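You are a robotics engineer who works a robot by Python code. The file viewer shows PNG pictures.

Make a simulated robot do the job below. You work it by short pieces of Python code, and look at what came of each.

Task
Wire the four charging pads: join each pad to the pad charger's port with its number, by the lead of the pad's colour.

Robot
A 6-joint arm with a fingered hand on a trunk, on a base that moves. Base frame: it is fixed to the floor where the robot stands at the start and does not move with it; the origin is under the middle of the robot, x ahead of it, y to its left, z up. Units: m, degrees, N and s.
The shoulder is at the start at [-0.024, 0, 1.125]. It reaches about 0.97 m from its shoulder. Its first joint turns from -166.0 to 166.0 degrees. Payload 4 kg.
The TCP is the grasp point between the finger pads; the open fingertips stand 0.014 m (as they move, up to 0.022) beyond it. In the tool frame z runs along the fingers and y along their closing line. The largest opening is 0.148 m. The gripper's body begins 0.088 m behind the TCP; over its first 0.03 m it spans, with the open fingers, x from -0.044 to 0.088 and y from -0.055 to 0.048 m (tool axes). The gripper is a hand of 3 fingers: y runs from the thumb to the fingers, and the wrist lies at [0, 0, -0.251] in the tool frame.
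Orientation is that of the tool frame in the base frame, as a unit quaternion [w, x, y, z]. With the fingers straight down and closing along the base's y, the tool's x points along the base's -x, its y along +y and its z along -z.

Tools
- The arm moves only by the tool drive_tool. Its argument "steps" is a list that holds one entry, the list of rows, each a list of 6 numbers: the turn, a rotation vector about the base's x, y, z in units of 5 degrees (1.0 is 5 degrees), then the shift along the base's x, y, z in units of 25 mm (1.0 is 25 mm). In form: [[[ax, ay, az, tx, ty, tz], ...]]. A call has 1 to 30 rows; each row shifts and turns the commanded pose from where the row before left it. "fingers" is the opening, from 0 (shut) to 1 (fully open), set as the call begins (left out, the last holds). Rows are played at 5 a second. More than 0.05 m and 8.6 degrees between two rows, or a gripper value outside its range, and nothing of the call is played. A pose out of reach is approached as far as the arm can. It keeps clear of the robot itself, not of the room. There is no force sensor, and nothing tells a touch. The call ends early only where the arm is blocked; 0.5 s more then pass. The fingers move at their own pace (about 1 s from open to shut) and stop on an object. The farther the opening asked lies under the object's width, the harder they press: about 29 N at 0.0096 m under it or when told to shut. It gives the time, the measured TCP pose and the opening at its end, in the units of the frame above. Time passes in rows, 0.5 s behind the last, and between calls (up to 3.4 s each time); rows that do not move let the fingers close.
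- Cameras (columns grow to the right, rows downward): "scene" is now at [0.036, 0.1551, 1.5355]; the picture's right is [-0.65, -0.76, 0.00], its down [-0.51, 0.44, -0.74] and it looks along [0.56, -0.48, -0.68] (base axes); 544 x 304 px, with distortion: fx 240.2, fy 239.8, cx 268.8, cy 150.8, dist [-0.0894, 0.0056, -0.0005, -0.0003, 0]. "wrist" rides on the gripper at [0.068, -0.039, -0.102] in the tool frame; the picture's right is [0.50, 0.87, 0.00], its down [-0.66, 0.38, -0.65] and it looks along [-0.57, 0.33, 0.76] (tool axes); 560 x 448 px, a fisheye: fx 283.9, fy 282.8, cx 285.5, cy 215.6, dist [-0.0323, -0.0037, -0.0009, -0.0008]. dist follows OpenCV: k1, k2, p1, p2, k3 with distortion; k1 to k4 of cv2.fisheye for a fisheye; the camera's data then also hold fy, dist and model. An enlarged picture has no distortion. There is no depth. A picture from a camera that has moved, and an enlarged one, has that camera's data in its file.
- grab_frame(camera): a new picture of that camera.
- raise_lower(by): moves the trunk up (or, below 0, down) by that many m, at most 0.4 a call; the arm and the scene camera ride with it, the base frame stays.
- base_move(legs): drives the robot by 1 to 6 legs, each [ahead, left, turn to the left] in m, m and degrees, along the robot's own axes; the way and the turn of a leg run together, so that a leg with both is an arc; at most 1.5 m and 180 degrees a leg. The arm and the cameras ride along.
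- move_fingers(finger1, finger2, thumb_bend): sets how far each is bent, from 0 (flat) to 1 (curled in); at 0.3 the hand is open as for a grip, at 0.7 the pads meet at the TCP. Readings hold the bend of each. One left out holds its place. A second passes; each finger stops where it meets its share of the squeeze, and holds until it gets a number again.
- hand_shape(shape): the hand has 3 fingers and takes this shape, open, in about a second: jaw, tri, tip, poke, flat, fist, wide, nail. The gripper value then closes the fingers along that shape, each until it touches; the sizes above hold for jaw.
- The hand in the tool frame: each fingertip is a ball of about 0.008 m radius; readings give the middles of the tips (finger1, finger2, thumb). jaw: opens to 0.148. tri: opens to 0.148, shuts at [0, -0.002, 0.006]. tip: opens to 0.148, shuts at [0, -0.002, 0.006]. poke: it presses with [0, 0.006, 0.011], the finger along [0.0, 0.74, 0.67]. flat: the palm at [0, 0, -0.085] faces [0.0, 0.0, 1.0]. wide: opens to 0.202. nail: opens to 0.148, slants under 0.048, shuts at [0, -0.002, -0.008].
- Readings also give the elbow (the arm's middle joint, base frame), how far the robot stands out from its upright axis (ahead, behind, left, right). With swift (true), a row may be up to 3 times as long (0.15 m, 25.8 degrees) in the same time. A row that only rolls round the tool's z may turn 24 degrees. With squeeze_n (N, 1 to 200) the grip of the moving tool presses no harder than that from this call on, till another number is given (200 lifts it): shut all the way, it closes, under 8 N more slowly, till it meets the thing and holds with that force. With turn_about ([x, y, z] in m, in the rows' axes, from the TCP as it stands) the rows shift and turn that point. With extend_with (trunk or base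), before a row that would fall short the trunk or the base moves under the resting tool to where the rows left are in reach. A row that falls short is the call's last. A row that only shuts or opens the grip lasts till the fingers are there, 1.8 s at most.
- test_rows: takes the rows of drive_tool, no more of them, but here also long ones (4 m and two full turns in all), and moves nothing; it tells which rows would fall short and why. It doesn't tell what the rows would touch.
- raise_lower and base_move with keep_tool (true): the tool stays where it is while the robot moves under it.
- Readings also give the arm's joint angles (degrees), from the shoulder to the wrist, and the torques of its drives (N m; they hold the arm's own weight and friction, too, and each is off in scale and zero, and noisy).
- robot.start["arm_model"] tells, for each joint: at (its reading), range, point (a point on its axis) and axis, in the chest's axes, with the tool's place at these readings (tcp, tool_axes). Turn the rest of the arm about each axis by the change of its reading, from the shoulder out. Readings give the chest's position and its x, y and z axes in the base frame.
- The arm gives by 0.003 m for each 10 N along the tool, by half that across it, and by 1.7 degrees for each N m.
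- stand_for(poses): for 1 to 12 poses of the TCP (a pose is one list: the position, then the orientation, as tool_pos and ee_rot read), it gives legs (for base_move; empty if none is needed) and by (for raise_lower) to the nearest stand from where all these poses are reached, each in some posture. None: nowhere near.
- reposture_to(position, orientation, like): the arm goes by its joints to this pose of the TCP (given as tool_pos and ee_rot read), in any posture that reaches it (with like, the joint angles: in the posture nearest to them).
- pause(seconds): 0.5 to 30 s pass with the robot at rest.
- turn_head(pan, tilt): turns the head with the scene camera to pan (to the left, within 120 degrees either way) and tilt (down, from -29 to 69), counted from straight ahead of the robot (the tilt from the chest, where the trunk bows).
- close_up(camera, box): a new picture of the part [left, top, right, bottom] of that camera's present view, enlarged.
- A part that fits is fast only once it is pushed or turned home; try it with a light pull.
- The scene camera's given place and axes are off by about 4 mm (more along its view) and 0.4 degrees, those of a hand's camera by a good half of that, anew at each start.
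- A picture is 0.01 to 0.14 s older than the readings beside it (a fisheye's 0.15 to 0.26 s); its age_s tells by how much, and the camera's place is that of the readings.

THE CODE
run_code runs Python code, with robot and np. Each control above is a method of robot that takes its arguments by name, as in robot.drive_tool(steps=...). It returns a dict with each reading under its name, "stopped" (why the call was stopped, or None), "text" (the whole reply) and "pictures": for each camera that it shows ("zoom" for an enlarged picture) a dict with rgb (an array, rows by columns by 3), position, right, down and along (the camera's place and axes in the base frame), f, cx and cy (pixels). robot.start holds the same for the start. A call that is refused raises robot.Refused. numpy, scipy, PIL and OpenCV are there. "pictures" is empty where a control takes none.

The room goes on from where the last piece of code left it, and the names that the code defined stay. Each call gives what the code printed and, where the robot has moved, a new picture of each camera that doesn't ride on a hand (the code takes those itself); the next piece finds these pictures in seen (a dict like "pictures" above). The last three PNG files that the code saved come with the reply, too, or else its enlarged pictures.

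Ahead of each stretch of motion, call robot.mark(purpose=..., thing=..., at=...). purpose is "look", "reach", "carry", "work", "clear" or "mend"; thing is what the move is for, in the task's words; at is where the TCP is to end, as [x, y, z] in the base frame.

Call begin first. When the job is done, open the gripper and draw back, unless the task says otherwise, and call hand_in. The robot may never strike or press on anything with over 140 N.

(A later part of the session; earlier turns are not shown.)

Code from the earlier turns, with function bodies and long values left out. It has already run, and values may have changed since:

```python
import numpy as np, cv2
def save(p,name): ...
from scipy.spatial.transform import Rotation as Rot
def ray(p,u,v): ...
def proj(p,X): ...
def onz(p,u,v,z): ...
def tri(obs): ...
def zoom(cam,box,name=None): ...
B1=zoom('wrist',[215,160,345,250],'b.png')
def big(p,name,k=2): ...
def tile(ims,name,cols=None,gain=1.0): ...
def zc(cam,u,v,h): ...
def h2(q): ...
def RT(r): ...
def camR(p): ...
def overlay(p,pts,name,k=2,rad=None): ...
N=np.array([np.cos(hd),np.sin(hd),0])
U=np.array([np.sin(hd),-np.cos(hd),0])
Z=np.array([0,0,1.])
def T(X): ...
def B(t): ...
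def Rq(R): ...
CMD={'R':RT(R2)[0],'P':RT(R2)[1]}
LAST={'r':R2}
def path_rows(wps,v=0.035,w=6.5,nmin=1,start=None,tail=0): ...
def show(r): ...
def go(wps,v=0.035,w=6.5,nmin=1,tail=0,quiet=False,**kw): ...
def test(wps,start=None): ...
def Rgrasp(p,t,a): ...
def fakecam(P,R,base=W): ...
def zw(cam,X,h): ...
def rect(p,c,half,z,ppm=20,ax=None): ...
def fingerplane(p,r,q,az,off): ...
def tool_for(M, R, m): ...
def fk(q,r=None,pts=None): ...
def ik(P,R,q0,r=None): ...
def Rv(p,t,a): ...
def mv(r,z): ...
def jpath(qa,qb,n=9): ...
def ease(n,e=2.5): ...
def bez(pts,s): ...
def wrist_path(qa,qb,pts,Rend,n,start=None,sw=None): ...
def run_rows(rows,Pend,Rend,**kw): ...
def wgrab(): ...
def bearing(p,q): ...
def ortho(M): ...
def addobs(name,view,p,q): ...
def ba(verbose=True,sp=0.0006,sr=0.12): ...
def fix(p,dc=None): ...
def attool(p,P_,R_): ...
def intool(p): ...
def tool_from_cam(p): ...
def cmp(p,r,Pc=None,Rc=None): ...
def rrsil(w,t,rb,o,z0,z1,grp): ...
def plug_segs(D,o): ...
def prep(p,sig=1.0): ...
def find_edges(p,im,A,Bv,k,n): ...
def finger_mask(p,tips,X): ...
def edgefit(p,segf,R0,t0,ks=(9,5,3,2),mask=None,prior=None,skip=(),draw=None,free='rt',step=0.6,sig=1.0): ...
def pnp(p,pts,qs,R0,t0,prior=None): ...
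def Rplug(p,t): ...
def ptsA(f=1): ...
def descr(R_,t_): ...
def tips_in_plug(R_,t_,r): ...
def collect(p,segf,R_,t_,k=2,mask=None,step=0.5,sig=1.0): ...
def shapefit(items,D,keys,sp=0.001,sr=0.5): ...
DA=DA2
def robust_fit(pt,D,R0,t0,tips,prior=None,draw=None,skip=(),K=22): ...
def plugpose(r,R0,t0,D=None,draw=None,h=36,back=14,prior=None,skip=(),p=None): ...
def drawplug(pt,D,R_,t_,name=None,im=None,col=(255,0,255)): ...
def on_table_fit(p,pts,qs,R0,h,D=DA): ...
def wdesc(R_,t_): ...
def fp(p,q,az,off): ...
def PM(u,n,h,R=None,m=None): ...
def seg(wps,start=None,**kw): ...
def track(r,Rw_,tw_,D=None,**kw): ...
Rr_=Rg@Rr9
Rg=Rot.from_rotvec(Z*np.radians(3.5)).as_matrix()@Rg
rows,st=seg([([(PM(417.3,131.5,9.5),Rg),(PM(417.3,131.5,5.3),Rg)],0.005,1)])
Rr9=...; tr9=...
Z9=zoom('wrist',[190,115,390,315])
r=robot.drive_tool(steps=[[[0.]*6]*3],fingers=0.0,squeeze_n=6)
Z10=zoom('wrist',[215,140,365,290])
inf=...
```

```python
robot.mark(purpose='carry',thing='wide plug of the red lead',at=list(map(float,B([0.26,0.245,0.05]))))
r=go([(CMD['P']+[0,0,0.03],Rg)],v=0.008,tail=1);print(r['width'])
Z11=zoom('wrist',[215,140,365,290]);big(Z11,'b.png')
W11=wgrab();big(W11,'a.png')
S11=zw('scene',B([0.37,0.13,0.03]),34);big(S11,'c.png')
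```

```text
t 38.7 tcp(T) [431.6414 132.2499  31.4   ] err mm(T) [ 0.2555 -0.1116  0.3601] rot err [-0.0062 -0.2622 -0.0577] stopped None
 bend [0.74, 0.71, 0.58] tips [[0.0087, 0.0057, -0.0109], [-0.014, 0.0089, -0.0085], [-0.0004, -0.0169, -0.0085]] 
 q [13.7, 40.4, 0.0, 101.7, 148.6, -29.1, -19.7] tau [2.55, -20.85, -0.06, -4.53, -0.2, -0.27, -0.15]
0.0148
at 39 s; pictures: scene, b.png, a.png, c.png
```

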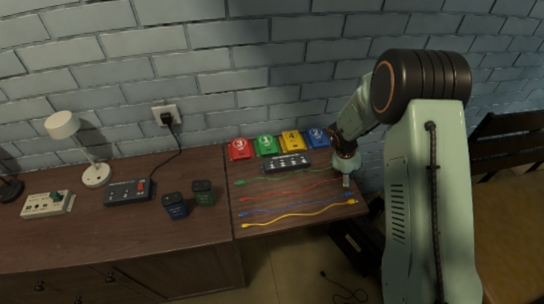

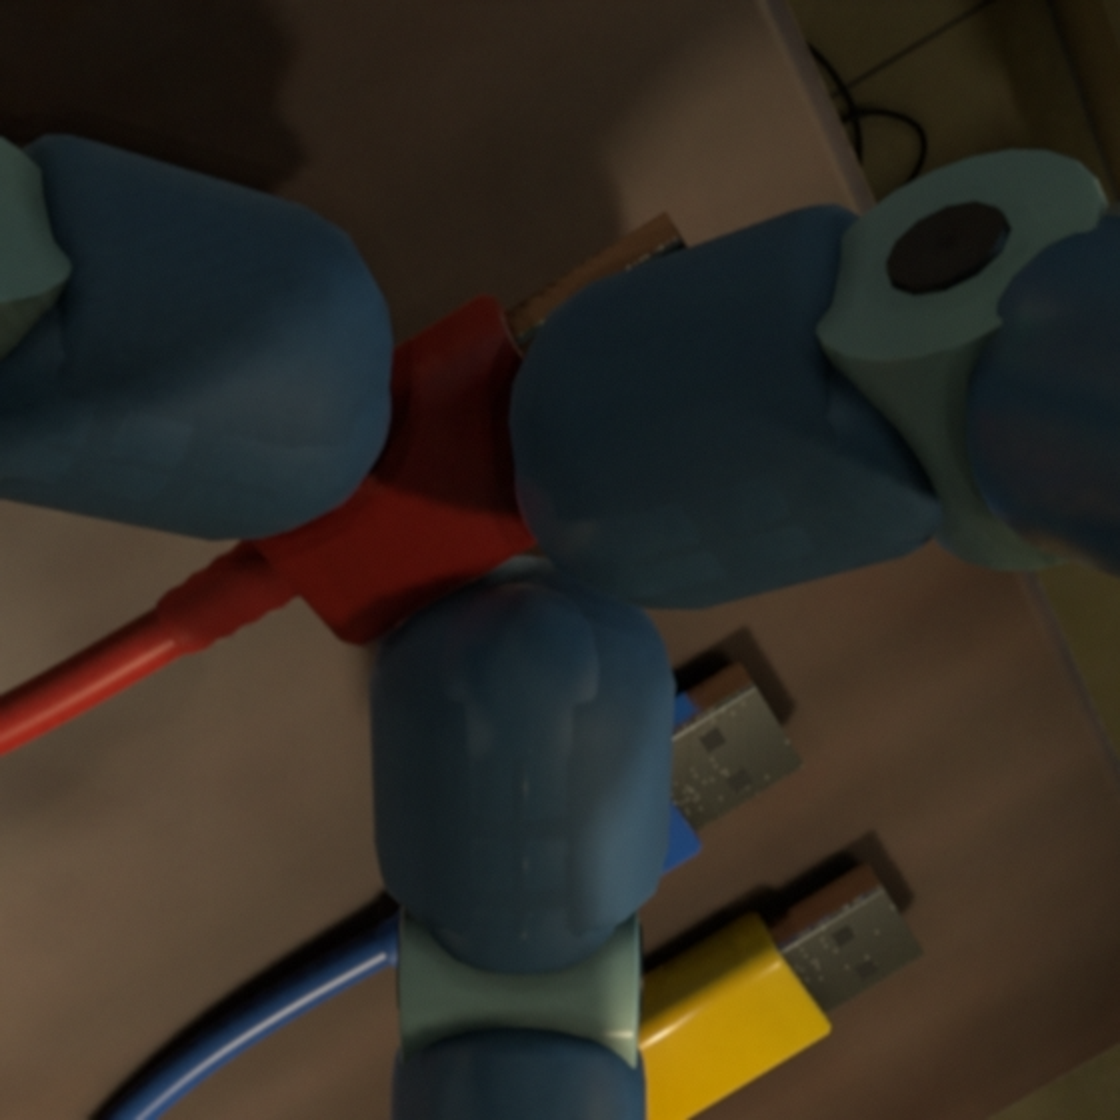

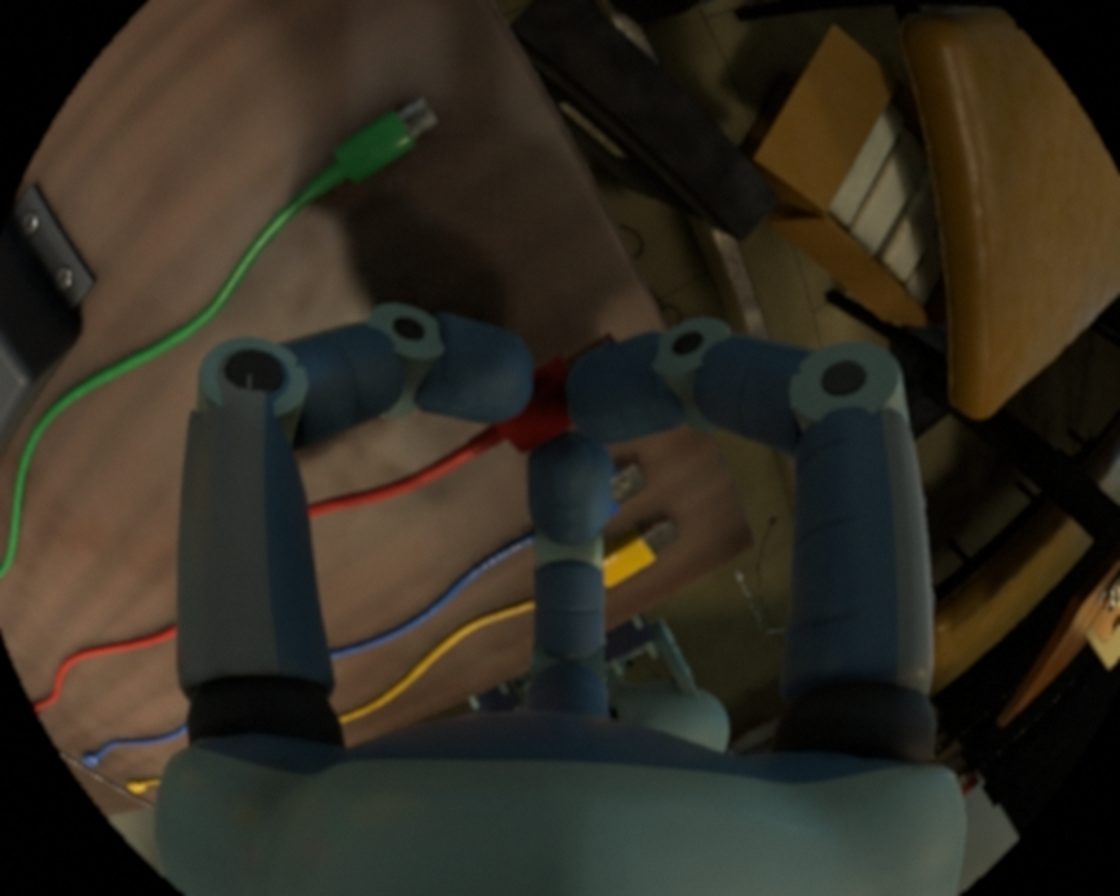

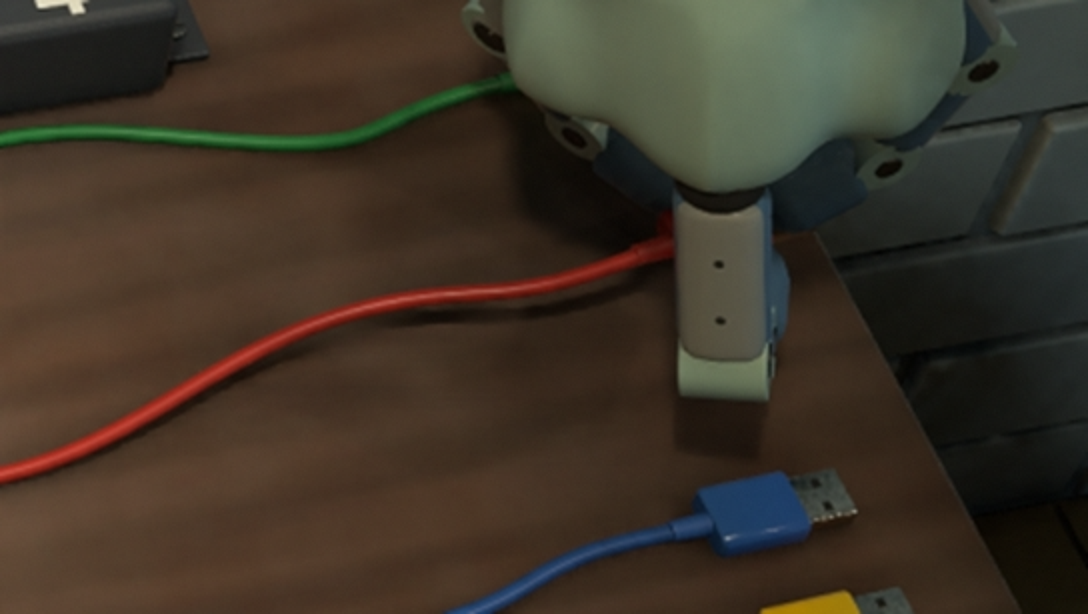

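```python
def pinch_prior(r,ss=0.4,sa=3.0):
    t=np.array(r['fingertips']);mid=(t[1]+t[2])/2;ax=t[2]-t[1];ax/=np.linalg.norm(ax)
    return lambda Rr,tt:[((mid-tt)@Rr[:,0])*1000/ss,np.degrees(ax@Rr[:,1])/sa,np.degrees(ax@Rr[:,2])/sa]
def segsX(D,o):
    S=plug_segs(D,o);l=D['sl']+D['bl'];f=1 if o[1]>0 else -1
    for (a,b,g),(a2,b2,_) in zip(rrsil(2.7,2.7,2.699,o,-l-1.5,-l-8.5,'rel'),rrsil(2.3,2.3,2.299,o,-l-1.5,-l-8.5,'rel')): S.append((a,b2,g))
    return S
pt=intool(Z11)
R_,t_=pnp(pt,[[5.7,-2.15,0],[5.7,2.15,0],[0,0,-42.1],[-7.0,3.2,-32.6]],[h2(q) for q in [(667,214),(686,243),(175,630),(355,643)]],Rr9,tr9,prior=pinch_prior(r))
print(descr(R_,t_),tips_in_plug(R_,t_,r).round(1).tolist())
drawplug(pt,DA,R_,t_,'a.png');Rr11,tr11=R_,t_
Z11b=zoom('wrist',[215,140,365,290])
```

```text
tip [  0.27 -15.03   4.19] slant 78.35 lean -0.58 roll -2.55 [[0.4, 13.8, -7.6], [-13.8, 8.5, -24.9], [15.3, 6.9, -25.7]]
at 39 s; pictures: a.png
```

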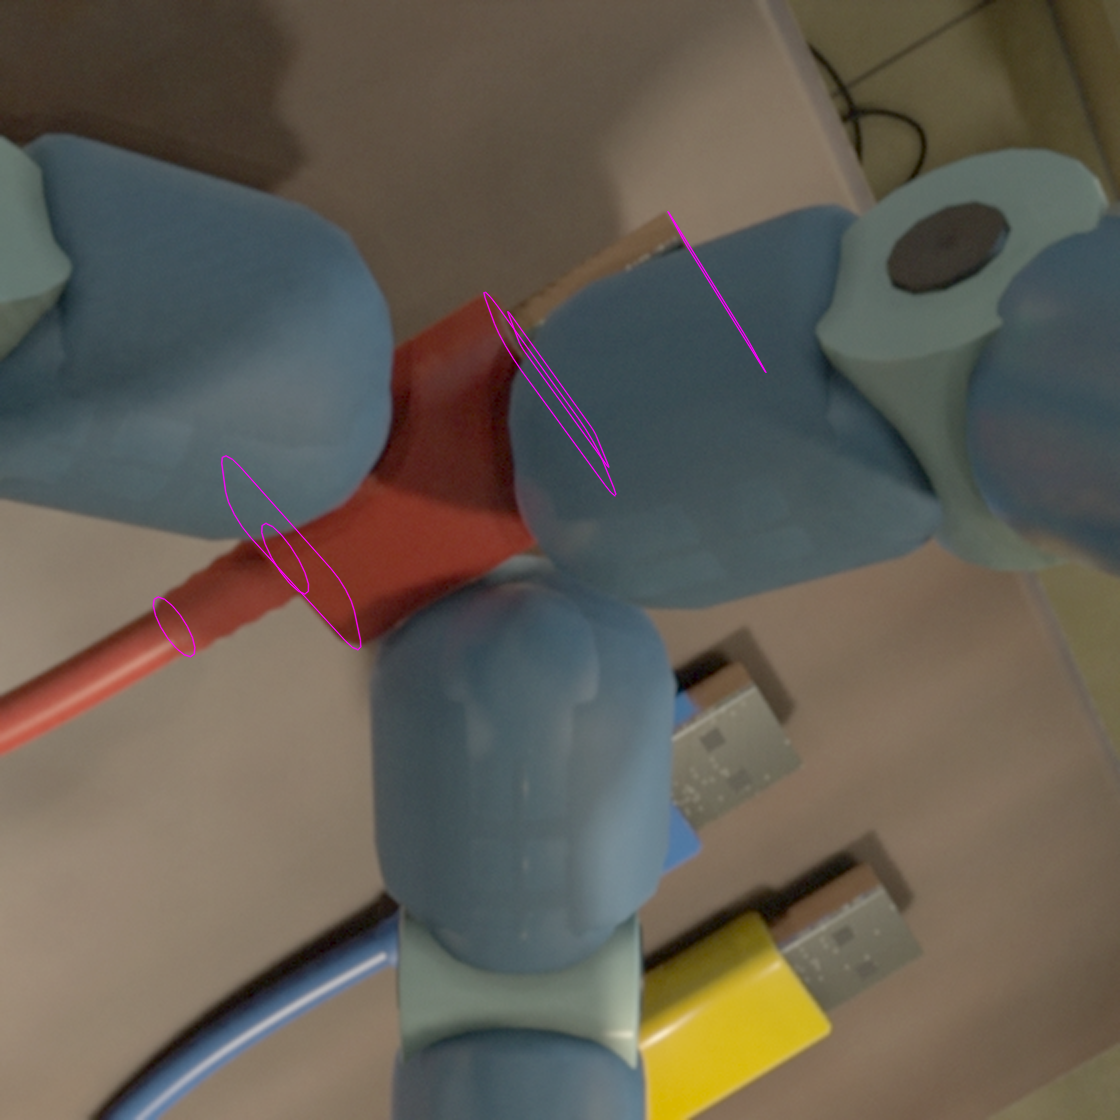

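```python
def mid(r): t=np.array(r['fingertips']);return (t[1]+t[2])/2
mh=mid(r);Mh=CMD['P']+CMD['R']@mh;print(T(Mh)*1000)
pdir=Rot.from_rotvec(Z*np.radians(3.5)).apply(U)
R50=Rv(pdir,Z,50)
robot.mark(purpose='work',thing='wide plug of the red lead (stand it up in the pinch)',at=list(map(float,tool_for(Mh-[0,0,0.022],R50,mh))))
r=go([(tool_for(Mh-[0,0,0.006],R50,mh),R50)],w=5,tail=1);print(r['width'])
Z12=zoom('wrist',[215,140,365,290])
tile([Z11,Z12],'b.png',2,1.7)
S12=zw('scene',B([0.37,0.13,0.03]),34);big(S12,'c.png')
```

```text
[421.0528 131.5934  36.7607]
t 40.4 tcp(T) [432.8767 132.3139  29.2   ] err mm(T) [ 0.0818 -0.1338 -0.3429] rot err [ 0.0893 -0.1466 -0.0153] stopped None
 bend [0.74, 0.71, 0.58] tips [[0.0087, 0.0057, -0.0109], [-0.014, 0.0089, -0.0085], [-0.0004, -0.0169, -0.0085]] 
 q [4.1, 44.7, 0.0, 104.3, 109.4, -42.1, 24.5] tau [1.48, -20.71, 0.11, -3.31, -0.42, -0.84, -0.05]
0.0148
at 40 s; pictures: scene, b.png, c.png
```

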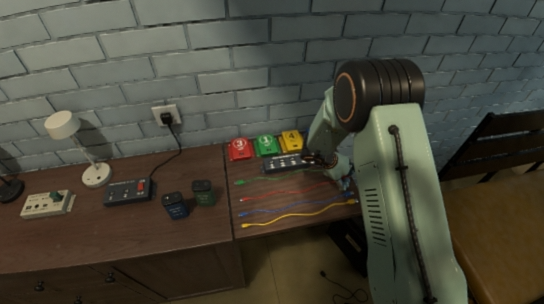

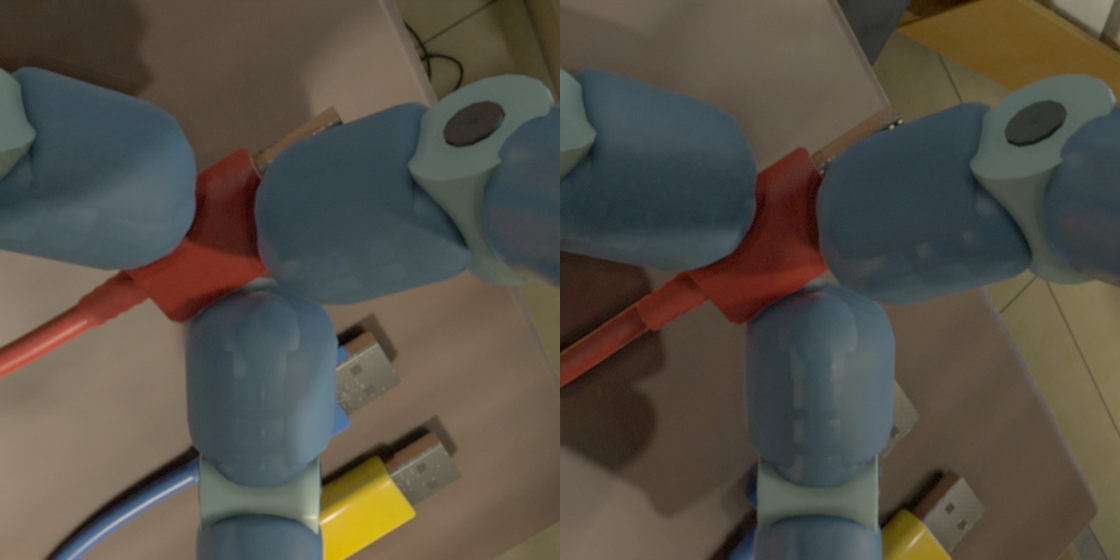

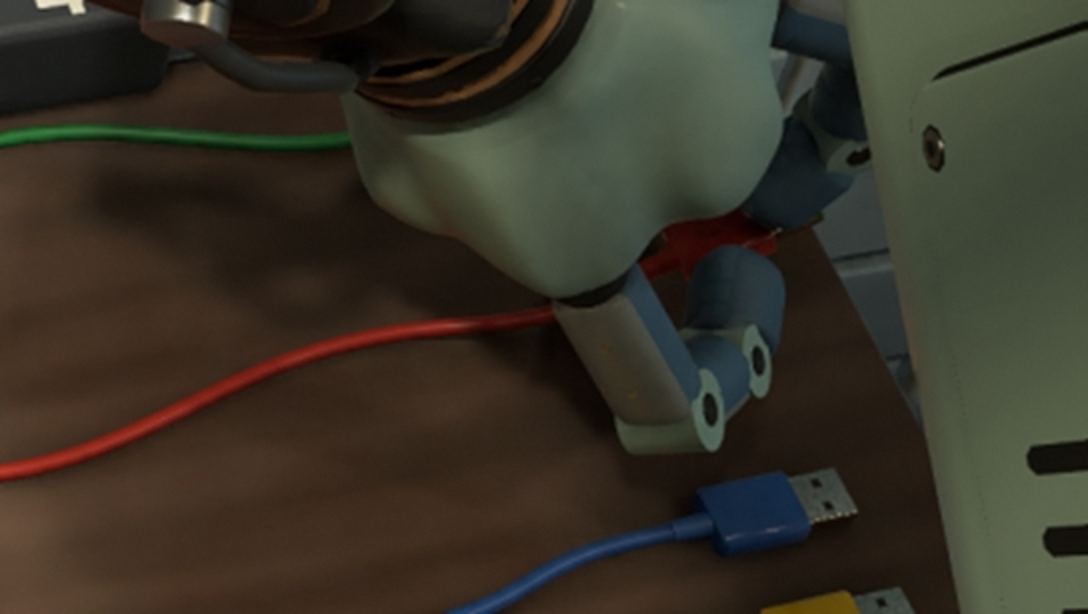

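```python
r=go([(tool_for(B([0.421,0.1316,0.0105]),R50,mh),R50)],v=0.004,tail=1);print(r['width'])
Z13=zoom('wrist',[215,140,365,290]);big(Z13,'b.png')
R0=CMD['R'].T@Rplug(pdir,Z);t0=mid(r)+R0@np.array([0,-0.0072,0.027])
try: Rr13,tr13,inf=plugpose(r,R0,t0,draw='a.png',prior=pinch_prior(r))
except Exception as e: print(e)
```

```text
t 42.3 tcp(T) [432.9193 131.4904  10.9   ] err mm(T) [ 0.1772 -0.964   1.6178] rot err [ 0.0893 -0.1466 -0.0153] stopped None
 bend [0.74, 0.71, 0.59] tips [[0.0087, 0.0057, -0.0109], [-0.014, 0.0089, -0.0085], [-0.0002, -0.017, -0.0079]] 
 q [4.0, 47.4, 0.0, 103.6, 107.5, -41.6, 27.2] tau [2.26, -21.84, 0.03, -3.45, -0.22, -0.81, -0.13]
0.0148
tip [  0.36 -10.53  13.04] slant 55.55 lean 0.11 roll 0.33 {'body+': (5, 0.93, 0.93), 'body-': (16, 0.04, 0.27), 'hole': (9, -0.13, 0.16), 'shell+': (12, 0.0, 0.08), 'tip': (8, 0.23, 0.23), 'tipside': (6, 0.48, 0.51)}
 tips in plug [[-0.4, 19.7, -13.7], [-14.4, 7.4, -27.2], [14.9, 6.5, -27.7]]
at 42 s; pictures: scene, b.png, a.png
```

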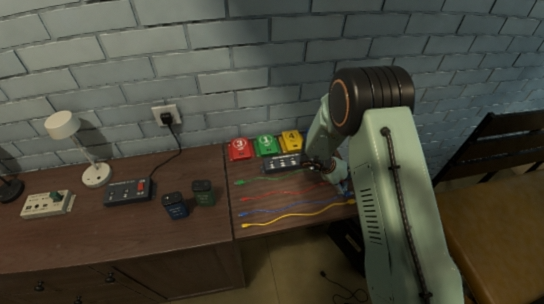

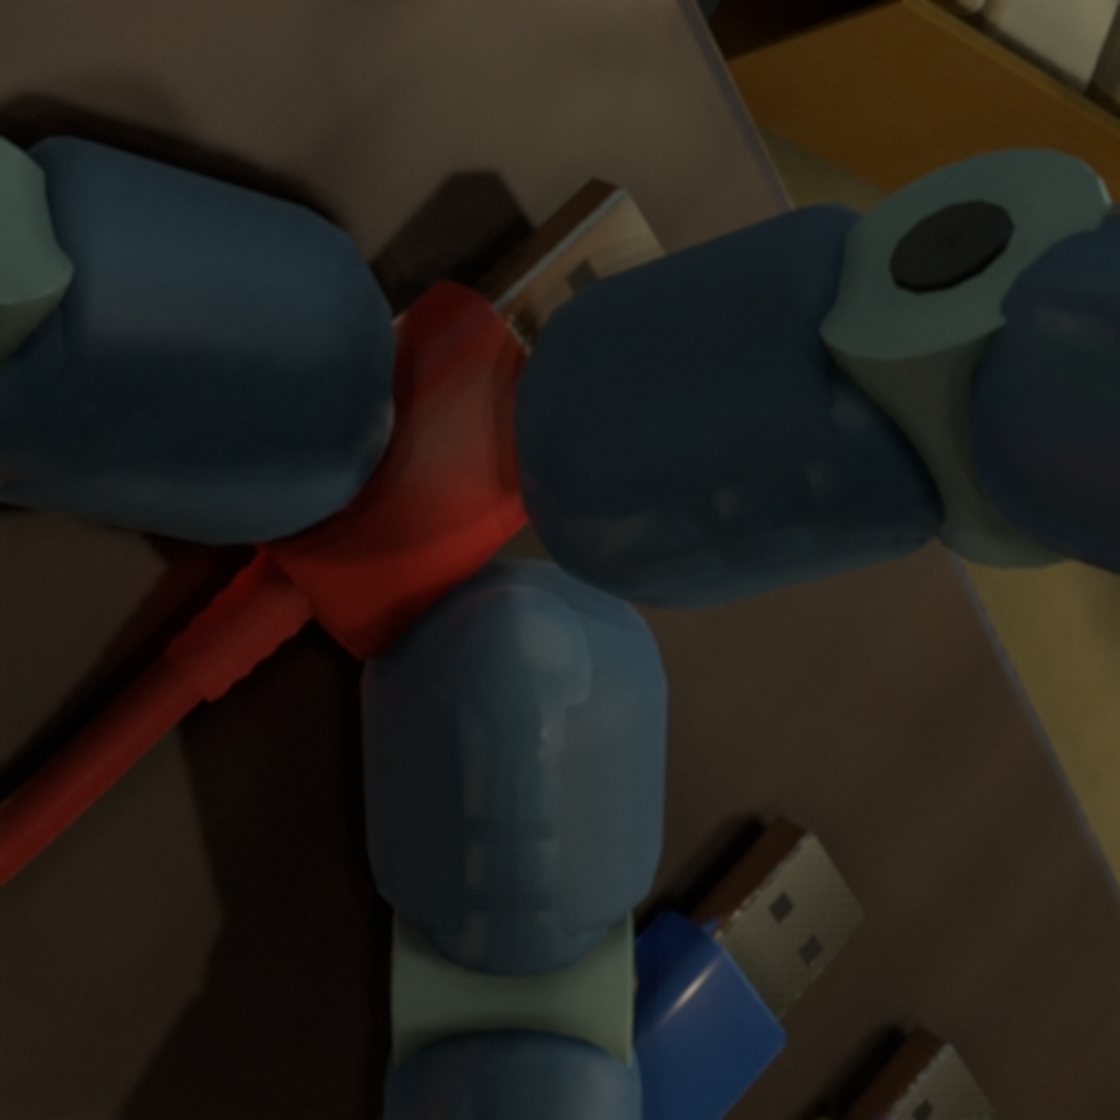

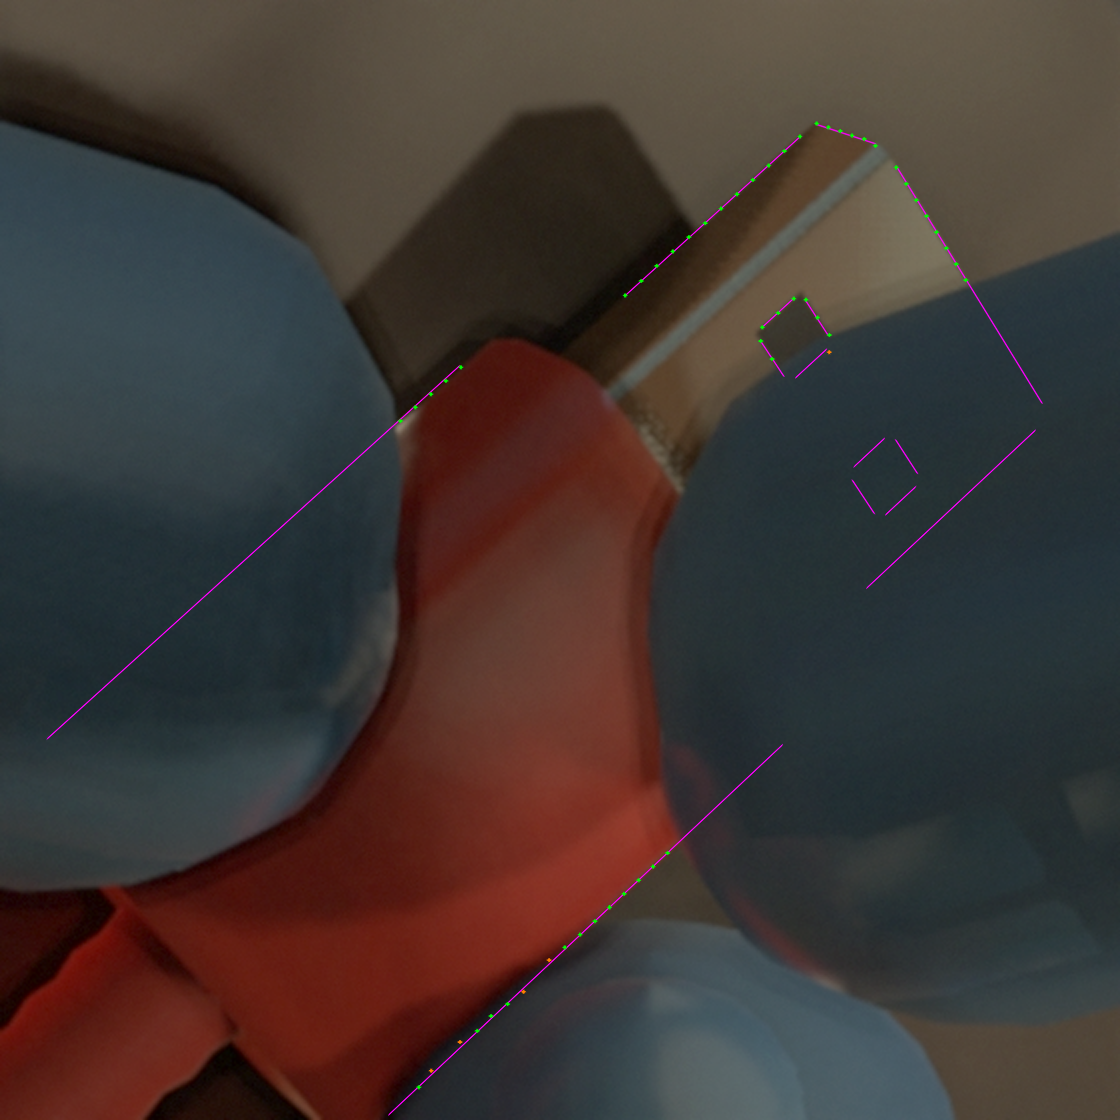

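```python
HC=0.0345;HP=0.0226
im=rect(fix(B1),(0.24,0.26),(115,75),HC,6)
for k in range(190,335,10): y=int((0.26*1000+75-k)*6);cv2.line(im,(0,y),(25,y),(255,0,255),1);cv2.putText(im,str(k),(28,y+4),0,0.4,(255,0,255))
for k in range(130,355,10): x=int((k-240+115)*6);cv2.line(im,(x,0),(x,15),(255,0,255),1);cv2.putText(im,str(k),(x-12,28),0,0.4,(255,0,255))
tile([im],'a.png',1,1.4)
AI=15
Ri=Rv(-Z,N,AI)
Pc=tool_for(B([0.260,0.185,0.075]),Ri,mh)
qb,e=ik(Pc,Ri,[0,50,0,60,0,70,55]);print(qb,e)
rows,out,qs=wrist_path(r['joint angles'],qb,[CMD['P']+[0,0,0.07],B([0.33,0.16,0.10]),Pc],Ri,22)
print(qs[::3].round(0))
rows2=path_rows([(tool_for(B([0.260,0.252,0.052]),Ri,mh),Ri)],start=(Pc,Ri))
print(robot.test_rows(steps=[rows+rows2])['text'])
```

```text
[ 2.2 49.4  0.  72.7 -0.4 65.4 57.8] 0.0
max turn 7.099340400049976 max step 12.543586402276699
[[  4.  46.   0. 105. 106. -40.  28.]
 [  9.  38.   0. 114.  91. -25.  32.]
 [ 14.  32.   0. 118.  75.  -9.  36.]
 [ 18.  30.   0. 117.  59.   7.  41.]
 [ 18.  32.   0. 110.  43.  22.  46.]
 [ 15.  36.   0.  99.  27.  38.  50.]
 [  8.  43.   0.  84.  11.  54.  55.]
 [  2.  49.   0.  73.  -0.  65.  58.]]
every row is in reach
fingertips at the last pose, as now bent (base frame): [[0.755, -0.416, 0.85], [0.735, -0.425, 0.852], [0.743, -0.398, 0.852]]
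at 42 s; pictures: scene, a.png
```

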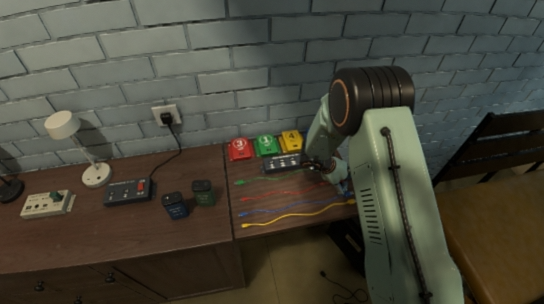

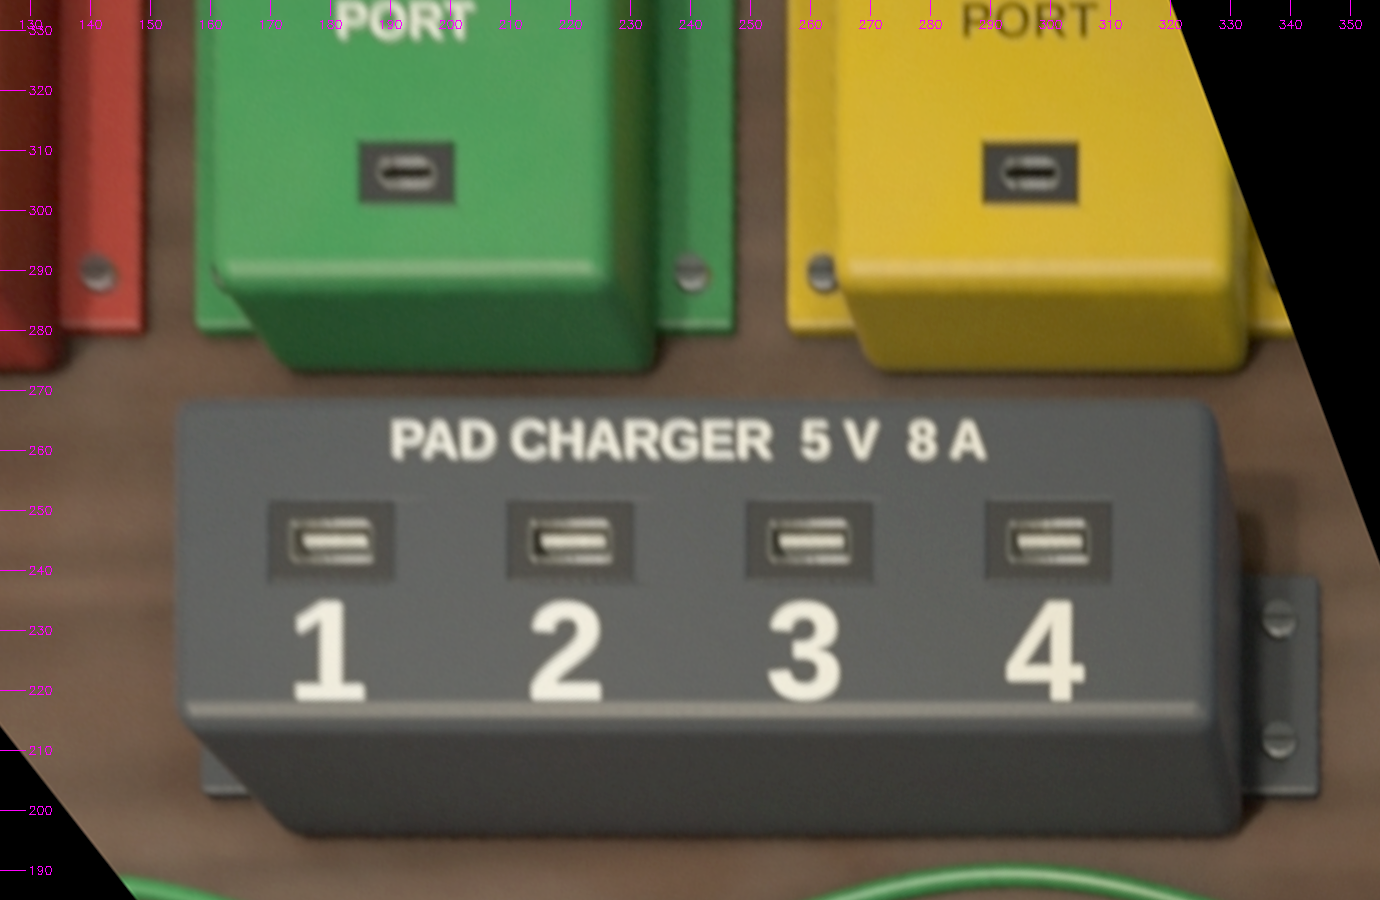

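```python
Pc=tool_for(B([0.260,0.193,0.052]),Ri,mh)
qb,e=ik(Pc,Ri,[0,50,0,60,0,70,55])
rows,out,qs=wrist_path(r['joint angles'],qb,[CMD['P']+[0,0,0.07],B([0.33,0.15,0.09]),B([0.26,0.175,0.085]),Pc],Ri,22)
print(robot.test_rows(steps=[rows])['text'][:60])
robot.mark(purpose='carry',thing='wide plug of the red lead, to port 3',at=list(map(float,tool_for(B([0.260,0.252,0.054]),Ri,mh))))
r=run_rows(rows+[[0.]*6],Pc,Ri);print(r['width'])
Rr14,tr14,inf=plugpose(r,Rr13,tr13,draw='a.png',prior=pinch_prior(r));cmp(inf['p'],r)
W14=wgrab();big(W14,'b.png')
S14=zw('scene',B([0.24,0.18,0.04]),60);big(S14,'c.png')
```

```text
max turn 6.525603850004278 max step 13.56779244405085
every row is in reach
fingertips at the last pose, as now be
t 47.1 tcp(T) [260.8291 198.086   41.3   ] err mm(T) [ 0.965  -0.6688 -0.3582] rot err [ 0.2232 -0.0355 -0.0214] stopped None
 bend [0.74, 0.71, 0.59] tips [[0.0087, 0.0057, -0.0109], [-0.0142, 0.0078, -0.0085], [-0.0004, -0.0162, -0.0094]] 
 q [2.2, 52.4, 0.0, 70.5, -0.4, 64.3, 58.0] tau [1.27, -24.62, 0.3, -5.6, -0.03, 0.02, -0.14]
0.0148
tip [ -0.11 -13.13  10.44] slant 59.22 lean 0.09 roll -1.93 {'body+': (2, -0.02, 1.27), 'body-': (6, -0.04, 0.43), 'hole': (6, 0.18, 0.57), 'shell+': (4, -0.05, 0.24), 'tip': (3, -0.05, 0.09), 'tipside': (1, -1.17, 1.17)}
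 tips in plug [[-0.1, 16.9, -13.3], [-13.8, 5.7, -28.2], [13.9, 5.5, -28.7]]
  cam [0.91 1.37 0.25] [ 0.23  0.02 -0.04]
  read [ 0.96 -0.67 -0.36] [ 0.22 -0.04 -0.02]
  fk [ 0.89 -1.33  0.49] [ 0.19 -0.08 -0.16]
at 47 s; pictures: scene, a.png, b.png, c.png
```

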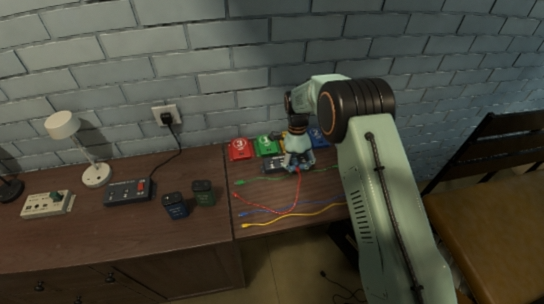

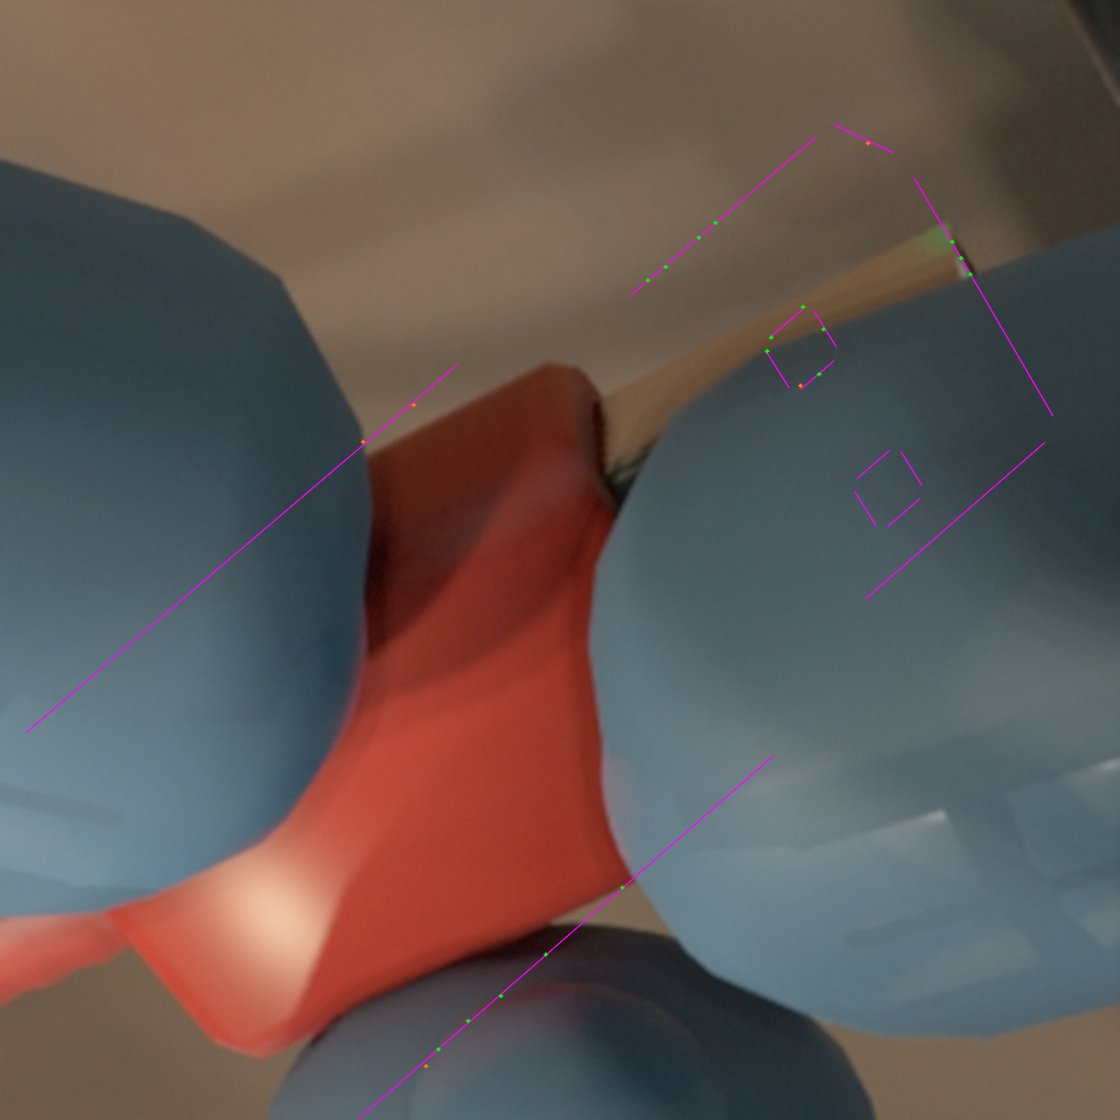

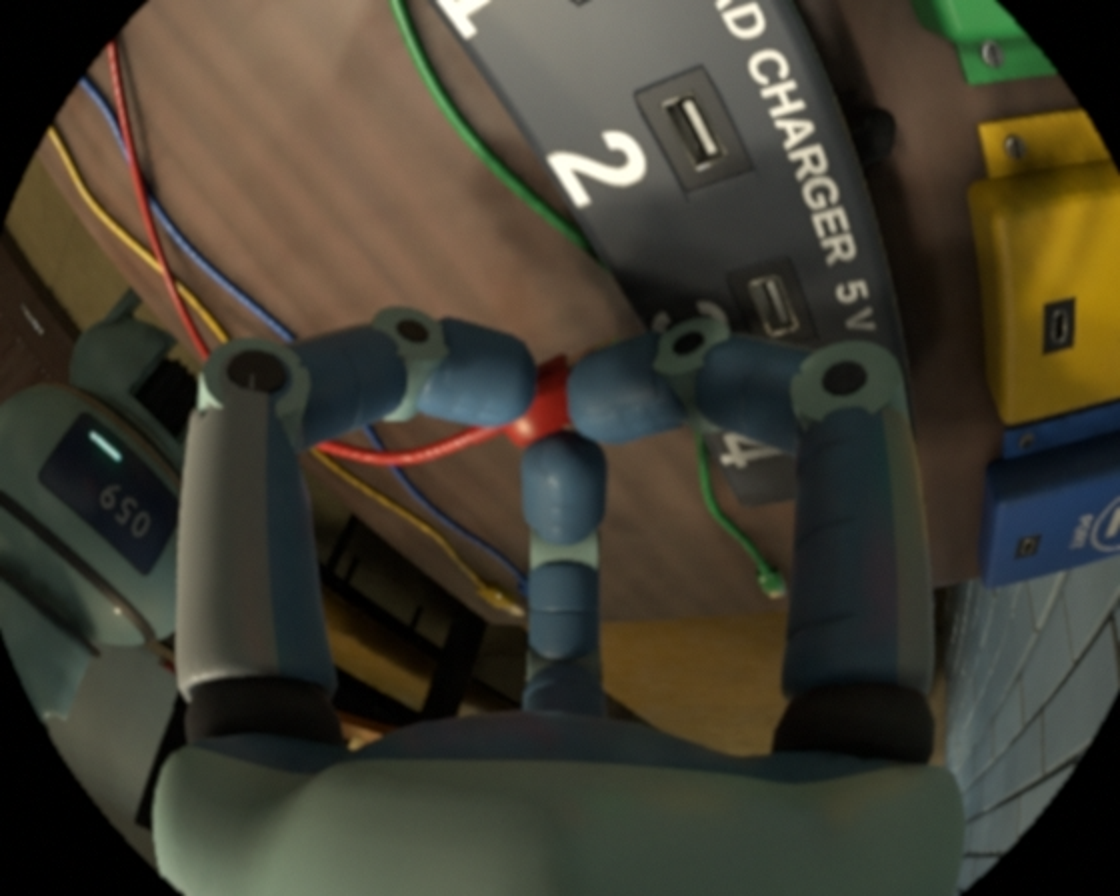

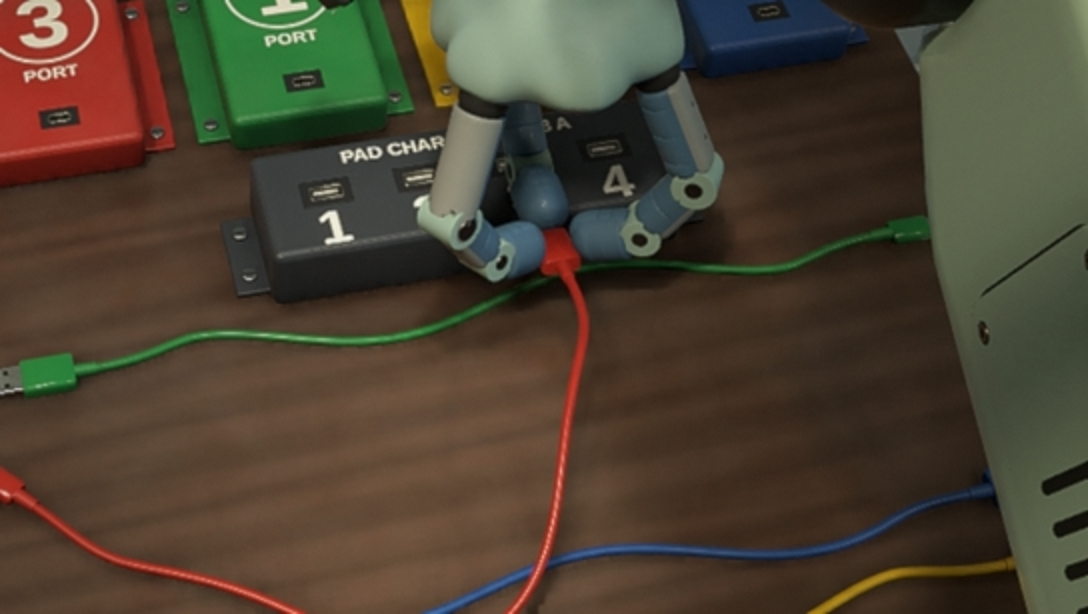

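```python
S15=zoom('scene',[222,140,362,240]);big(S15,'c.png')
Z15=zoom('wrist',[215,140,365,290]);big(Z15,'b.png')
Z15b=zoom('wrist',[20,10,290,280]);big(Z15b,'a.png')
```

```text
at 47 s; pictures: c.png, b.png, a.png
```

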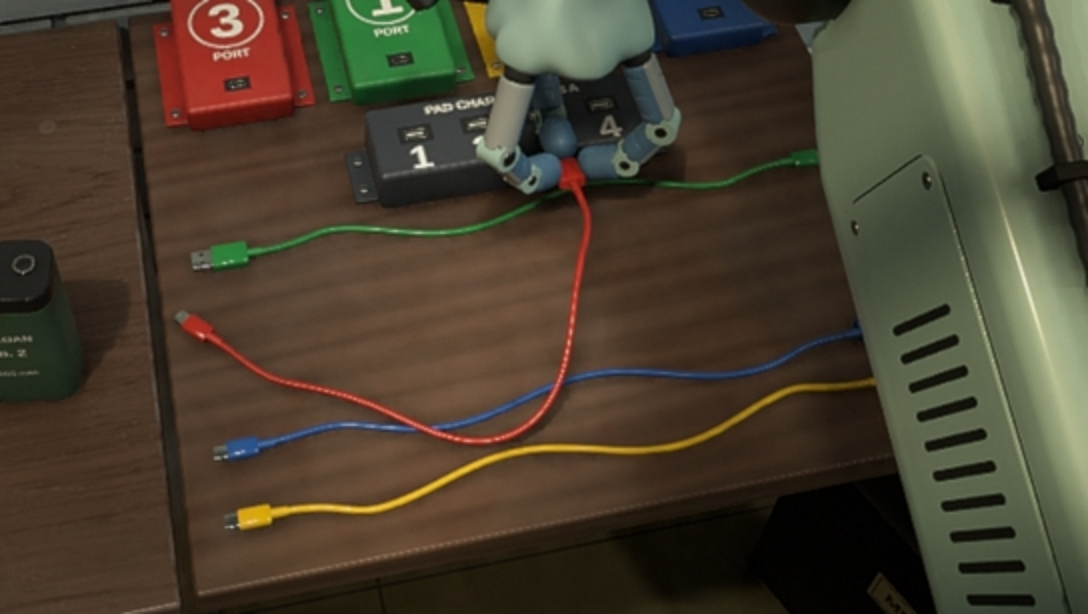

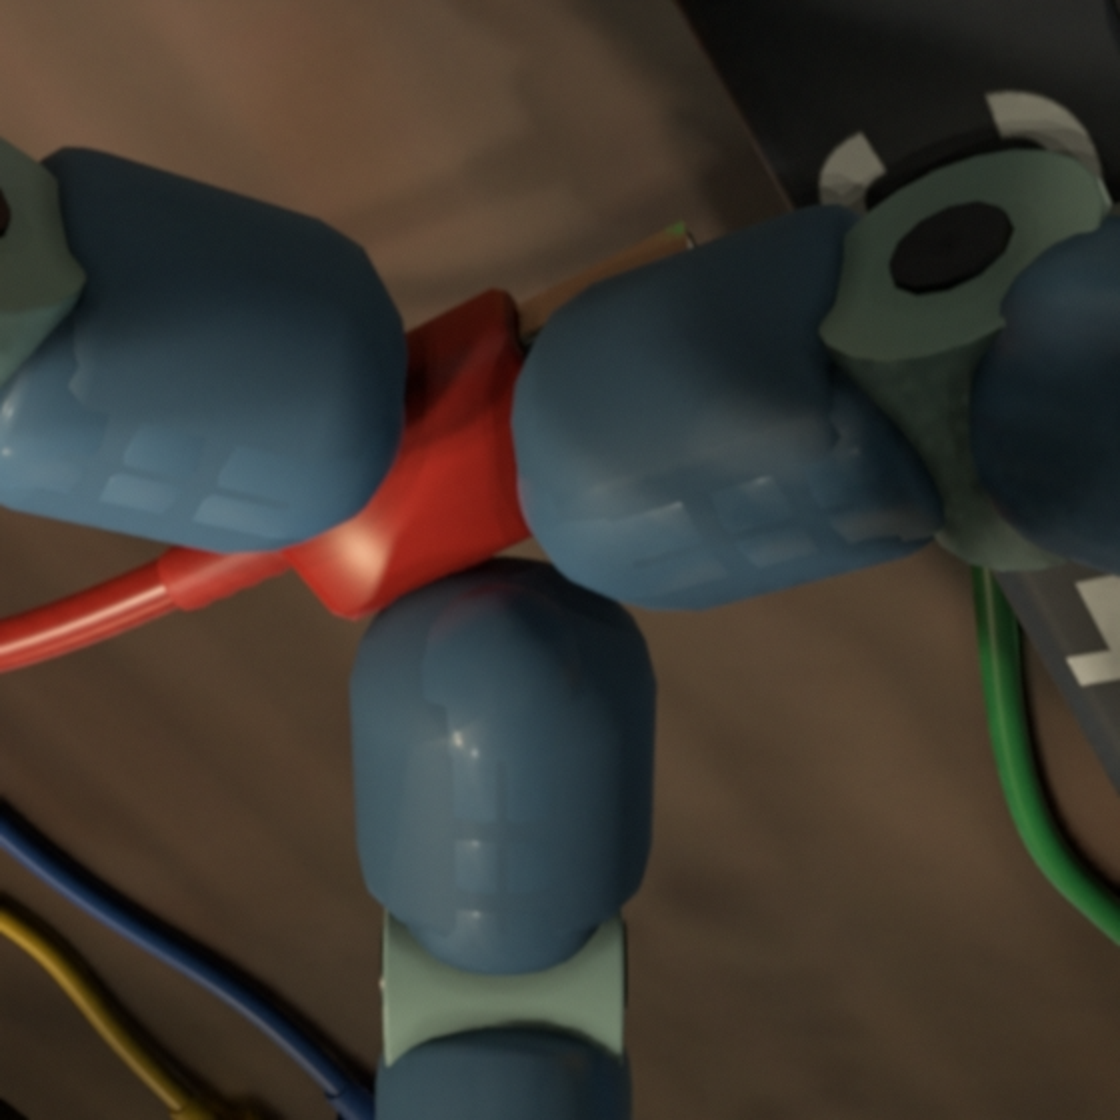

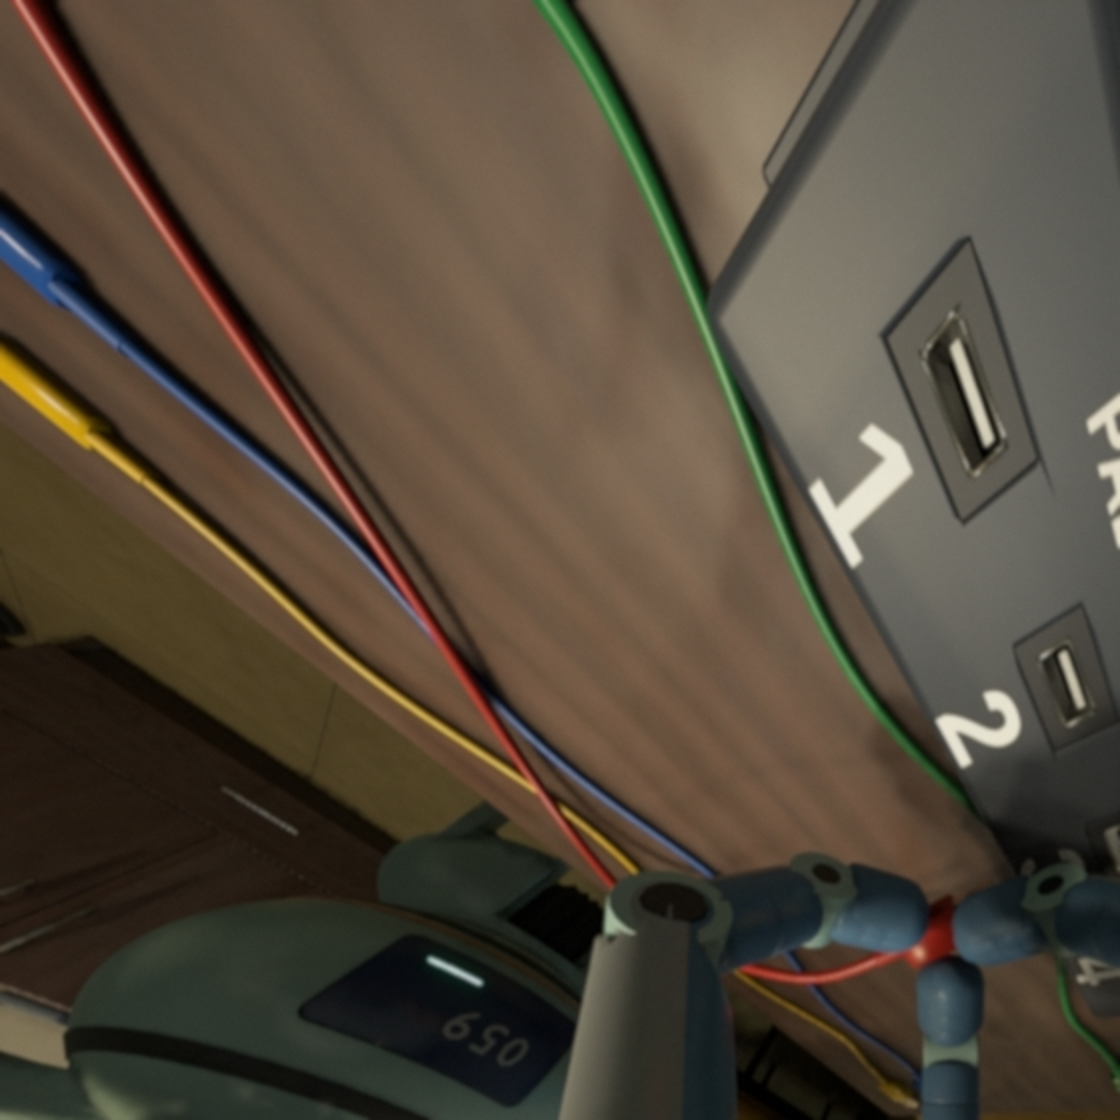

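```python
robot.mark(purpose='work',thing='wide plug of the red lead (stand it up in the pinch)',at=list(map(float,CMD['P'])))
r=robot.drive_tool(steps=[[[0.]*6]*2],fingers=0.0,squeeze_n=12);LAST['r']=r;show(r);print(r['width'])
Z16=zoom('wrist',[215,140,365,290]);tile([Z15,Z16],'b.png',2,1.4)
S16=zw('scene',B([0.26,0.19,0.04]),24);big(S16,'c.png')
```

```text
t 47.7 tcp(T) [260.6007 197.807   41.3   ] err mm(T) [ 0.7366 -0.9478 -0.3582] rot err [ 0.2685 -0.1397 -0.0076] stopped None
 bend [0.76, 0.71, 0.59] tips [[0.0077, 0.0038, -0.0117], [-0.0135, 0.0078, -0.0081], [-0.0006, -0.0146, -0.0085]] 
 q [2.2, 52.4, 0.0, 70.6, -0.4, 64.2, 57.9] tau [1.39, -24.72, 0.06, -5.45, -0.01, 0.06, -0.08]
0.0135
at 48 s; pictures: scene, b.png, c.png
```

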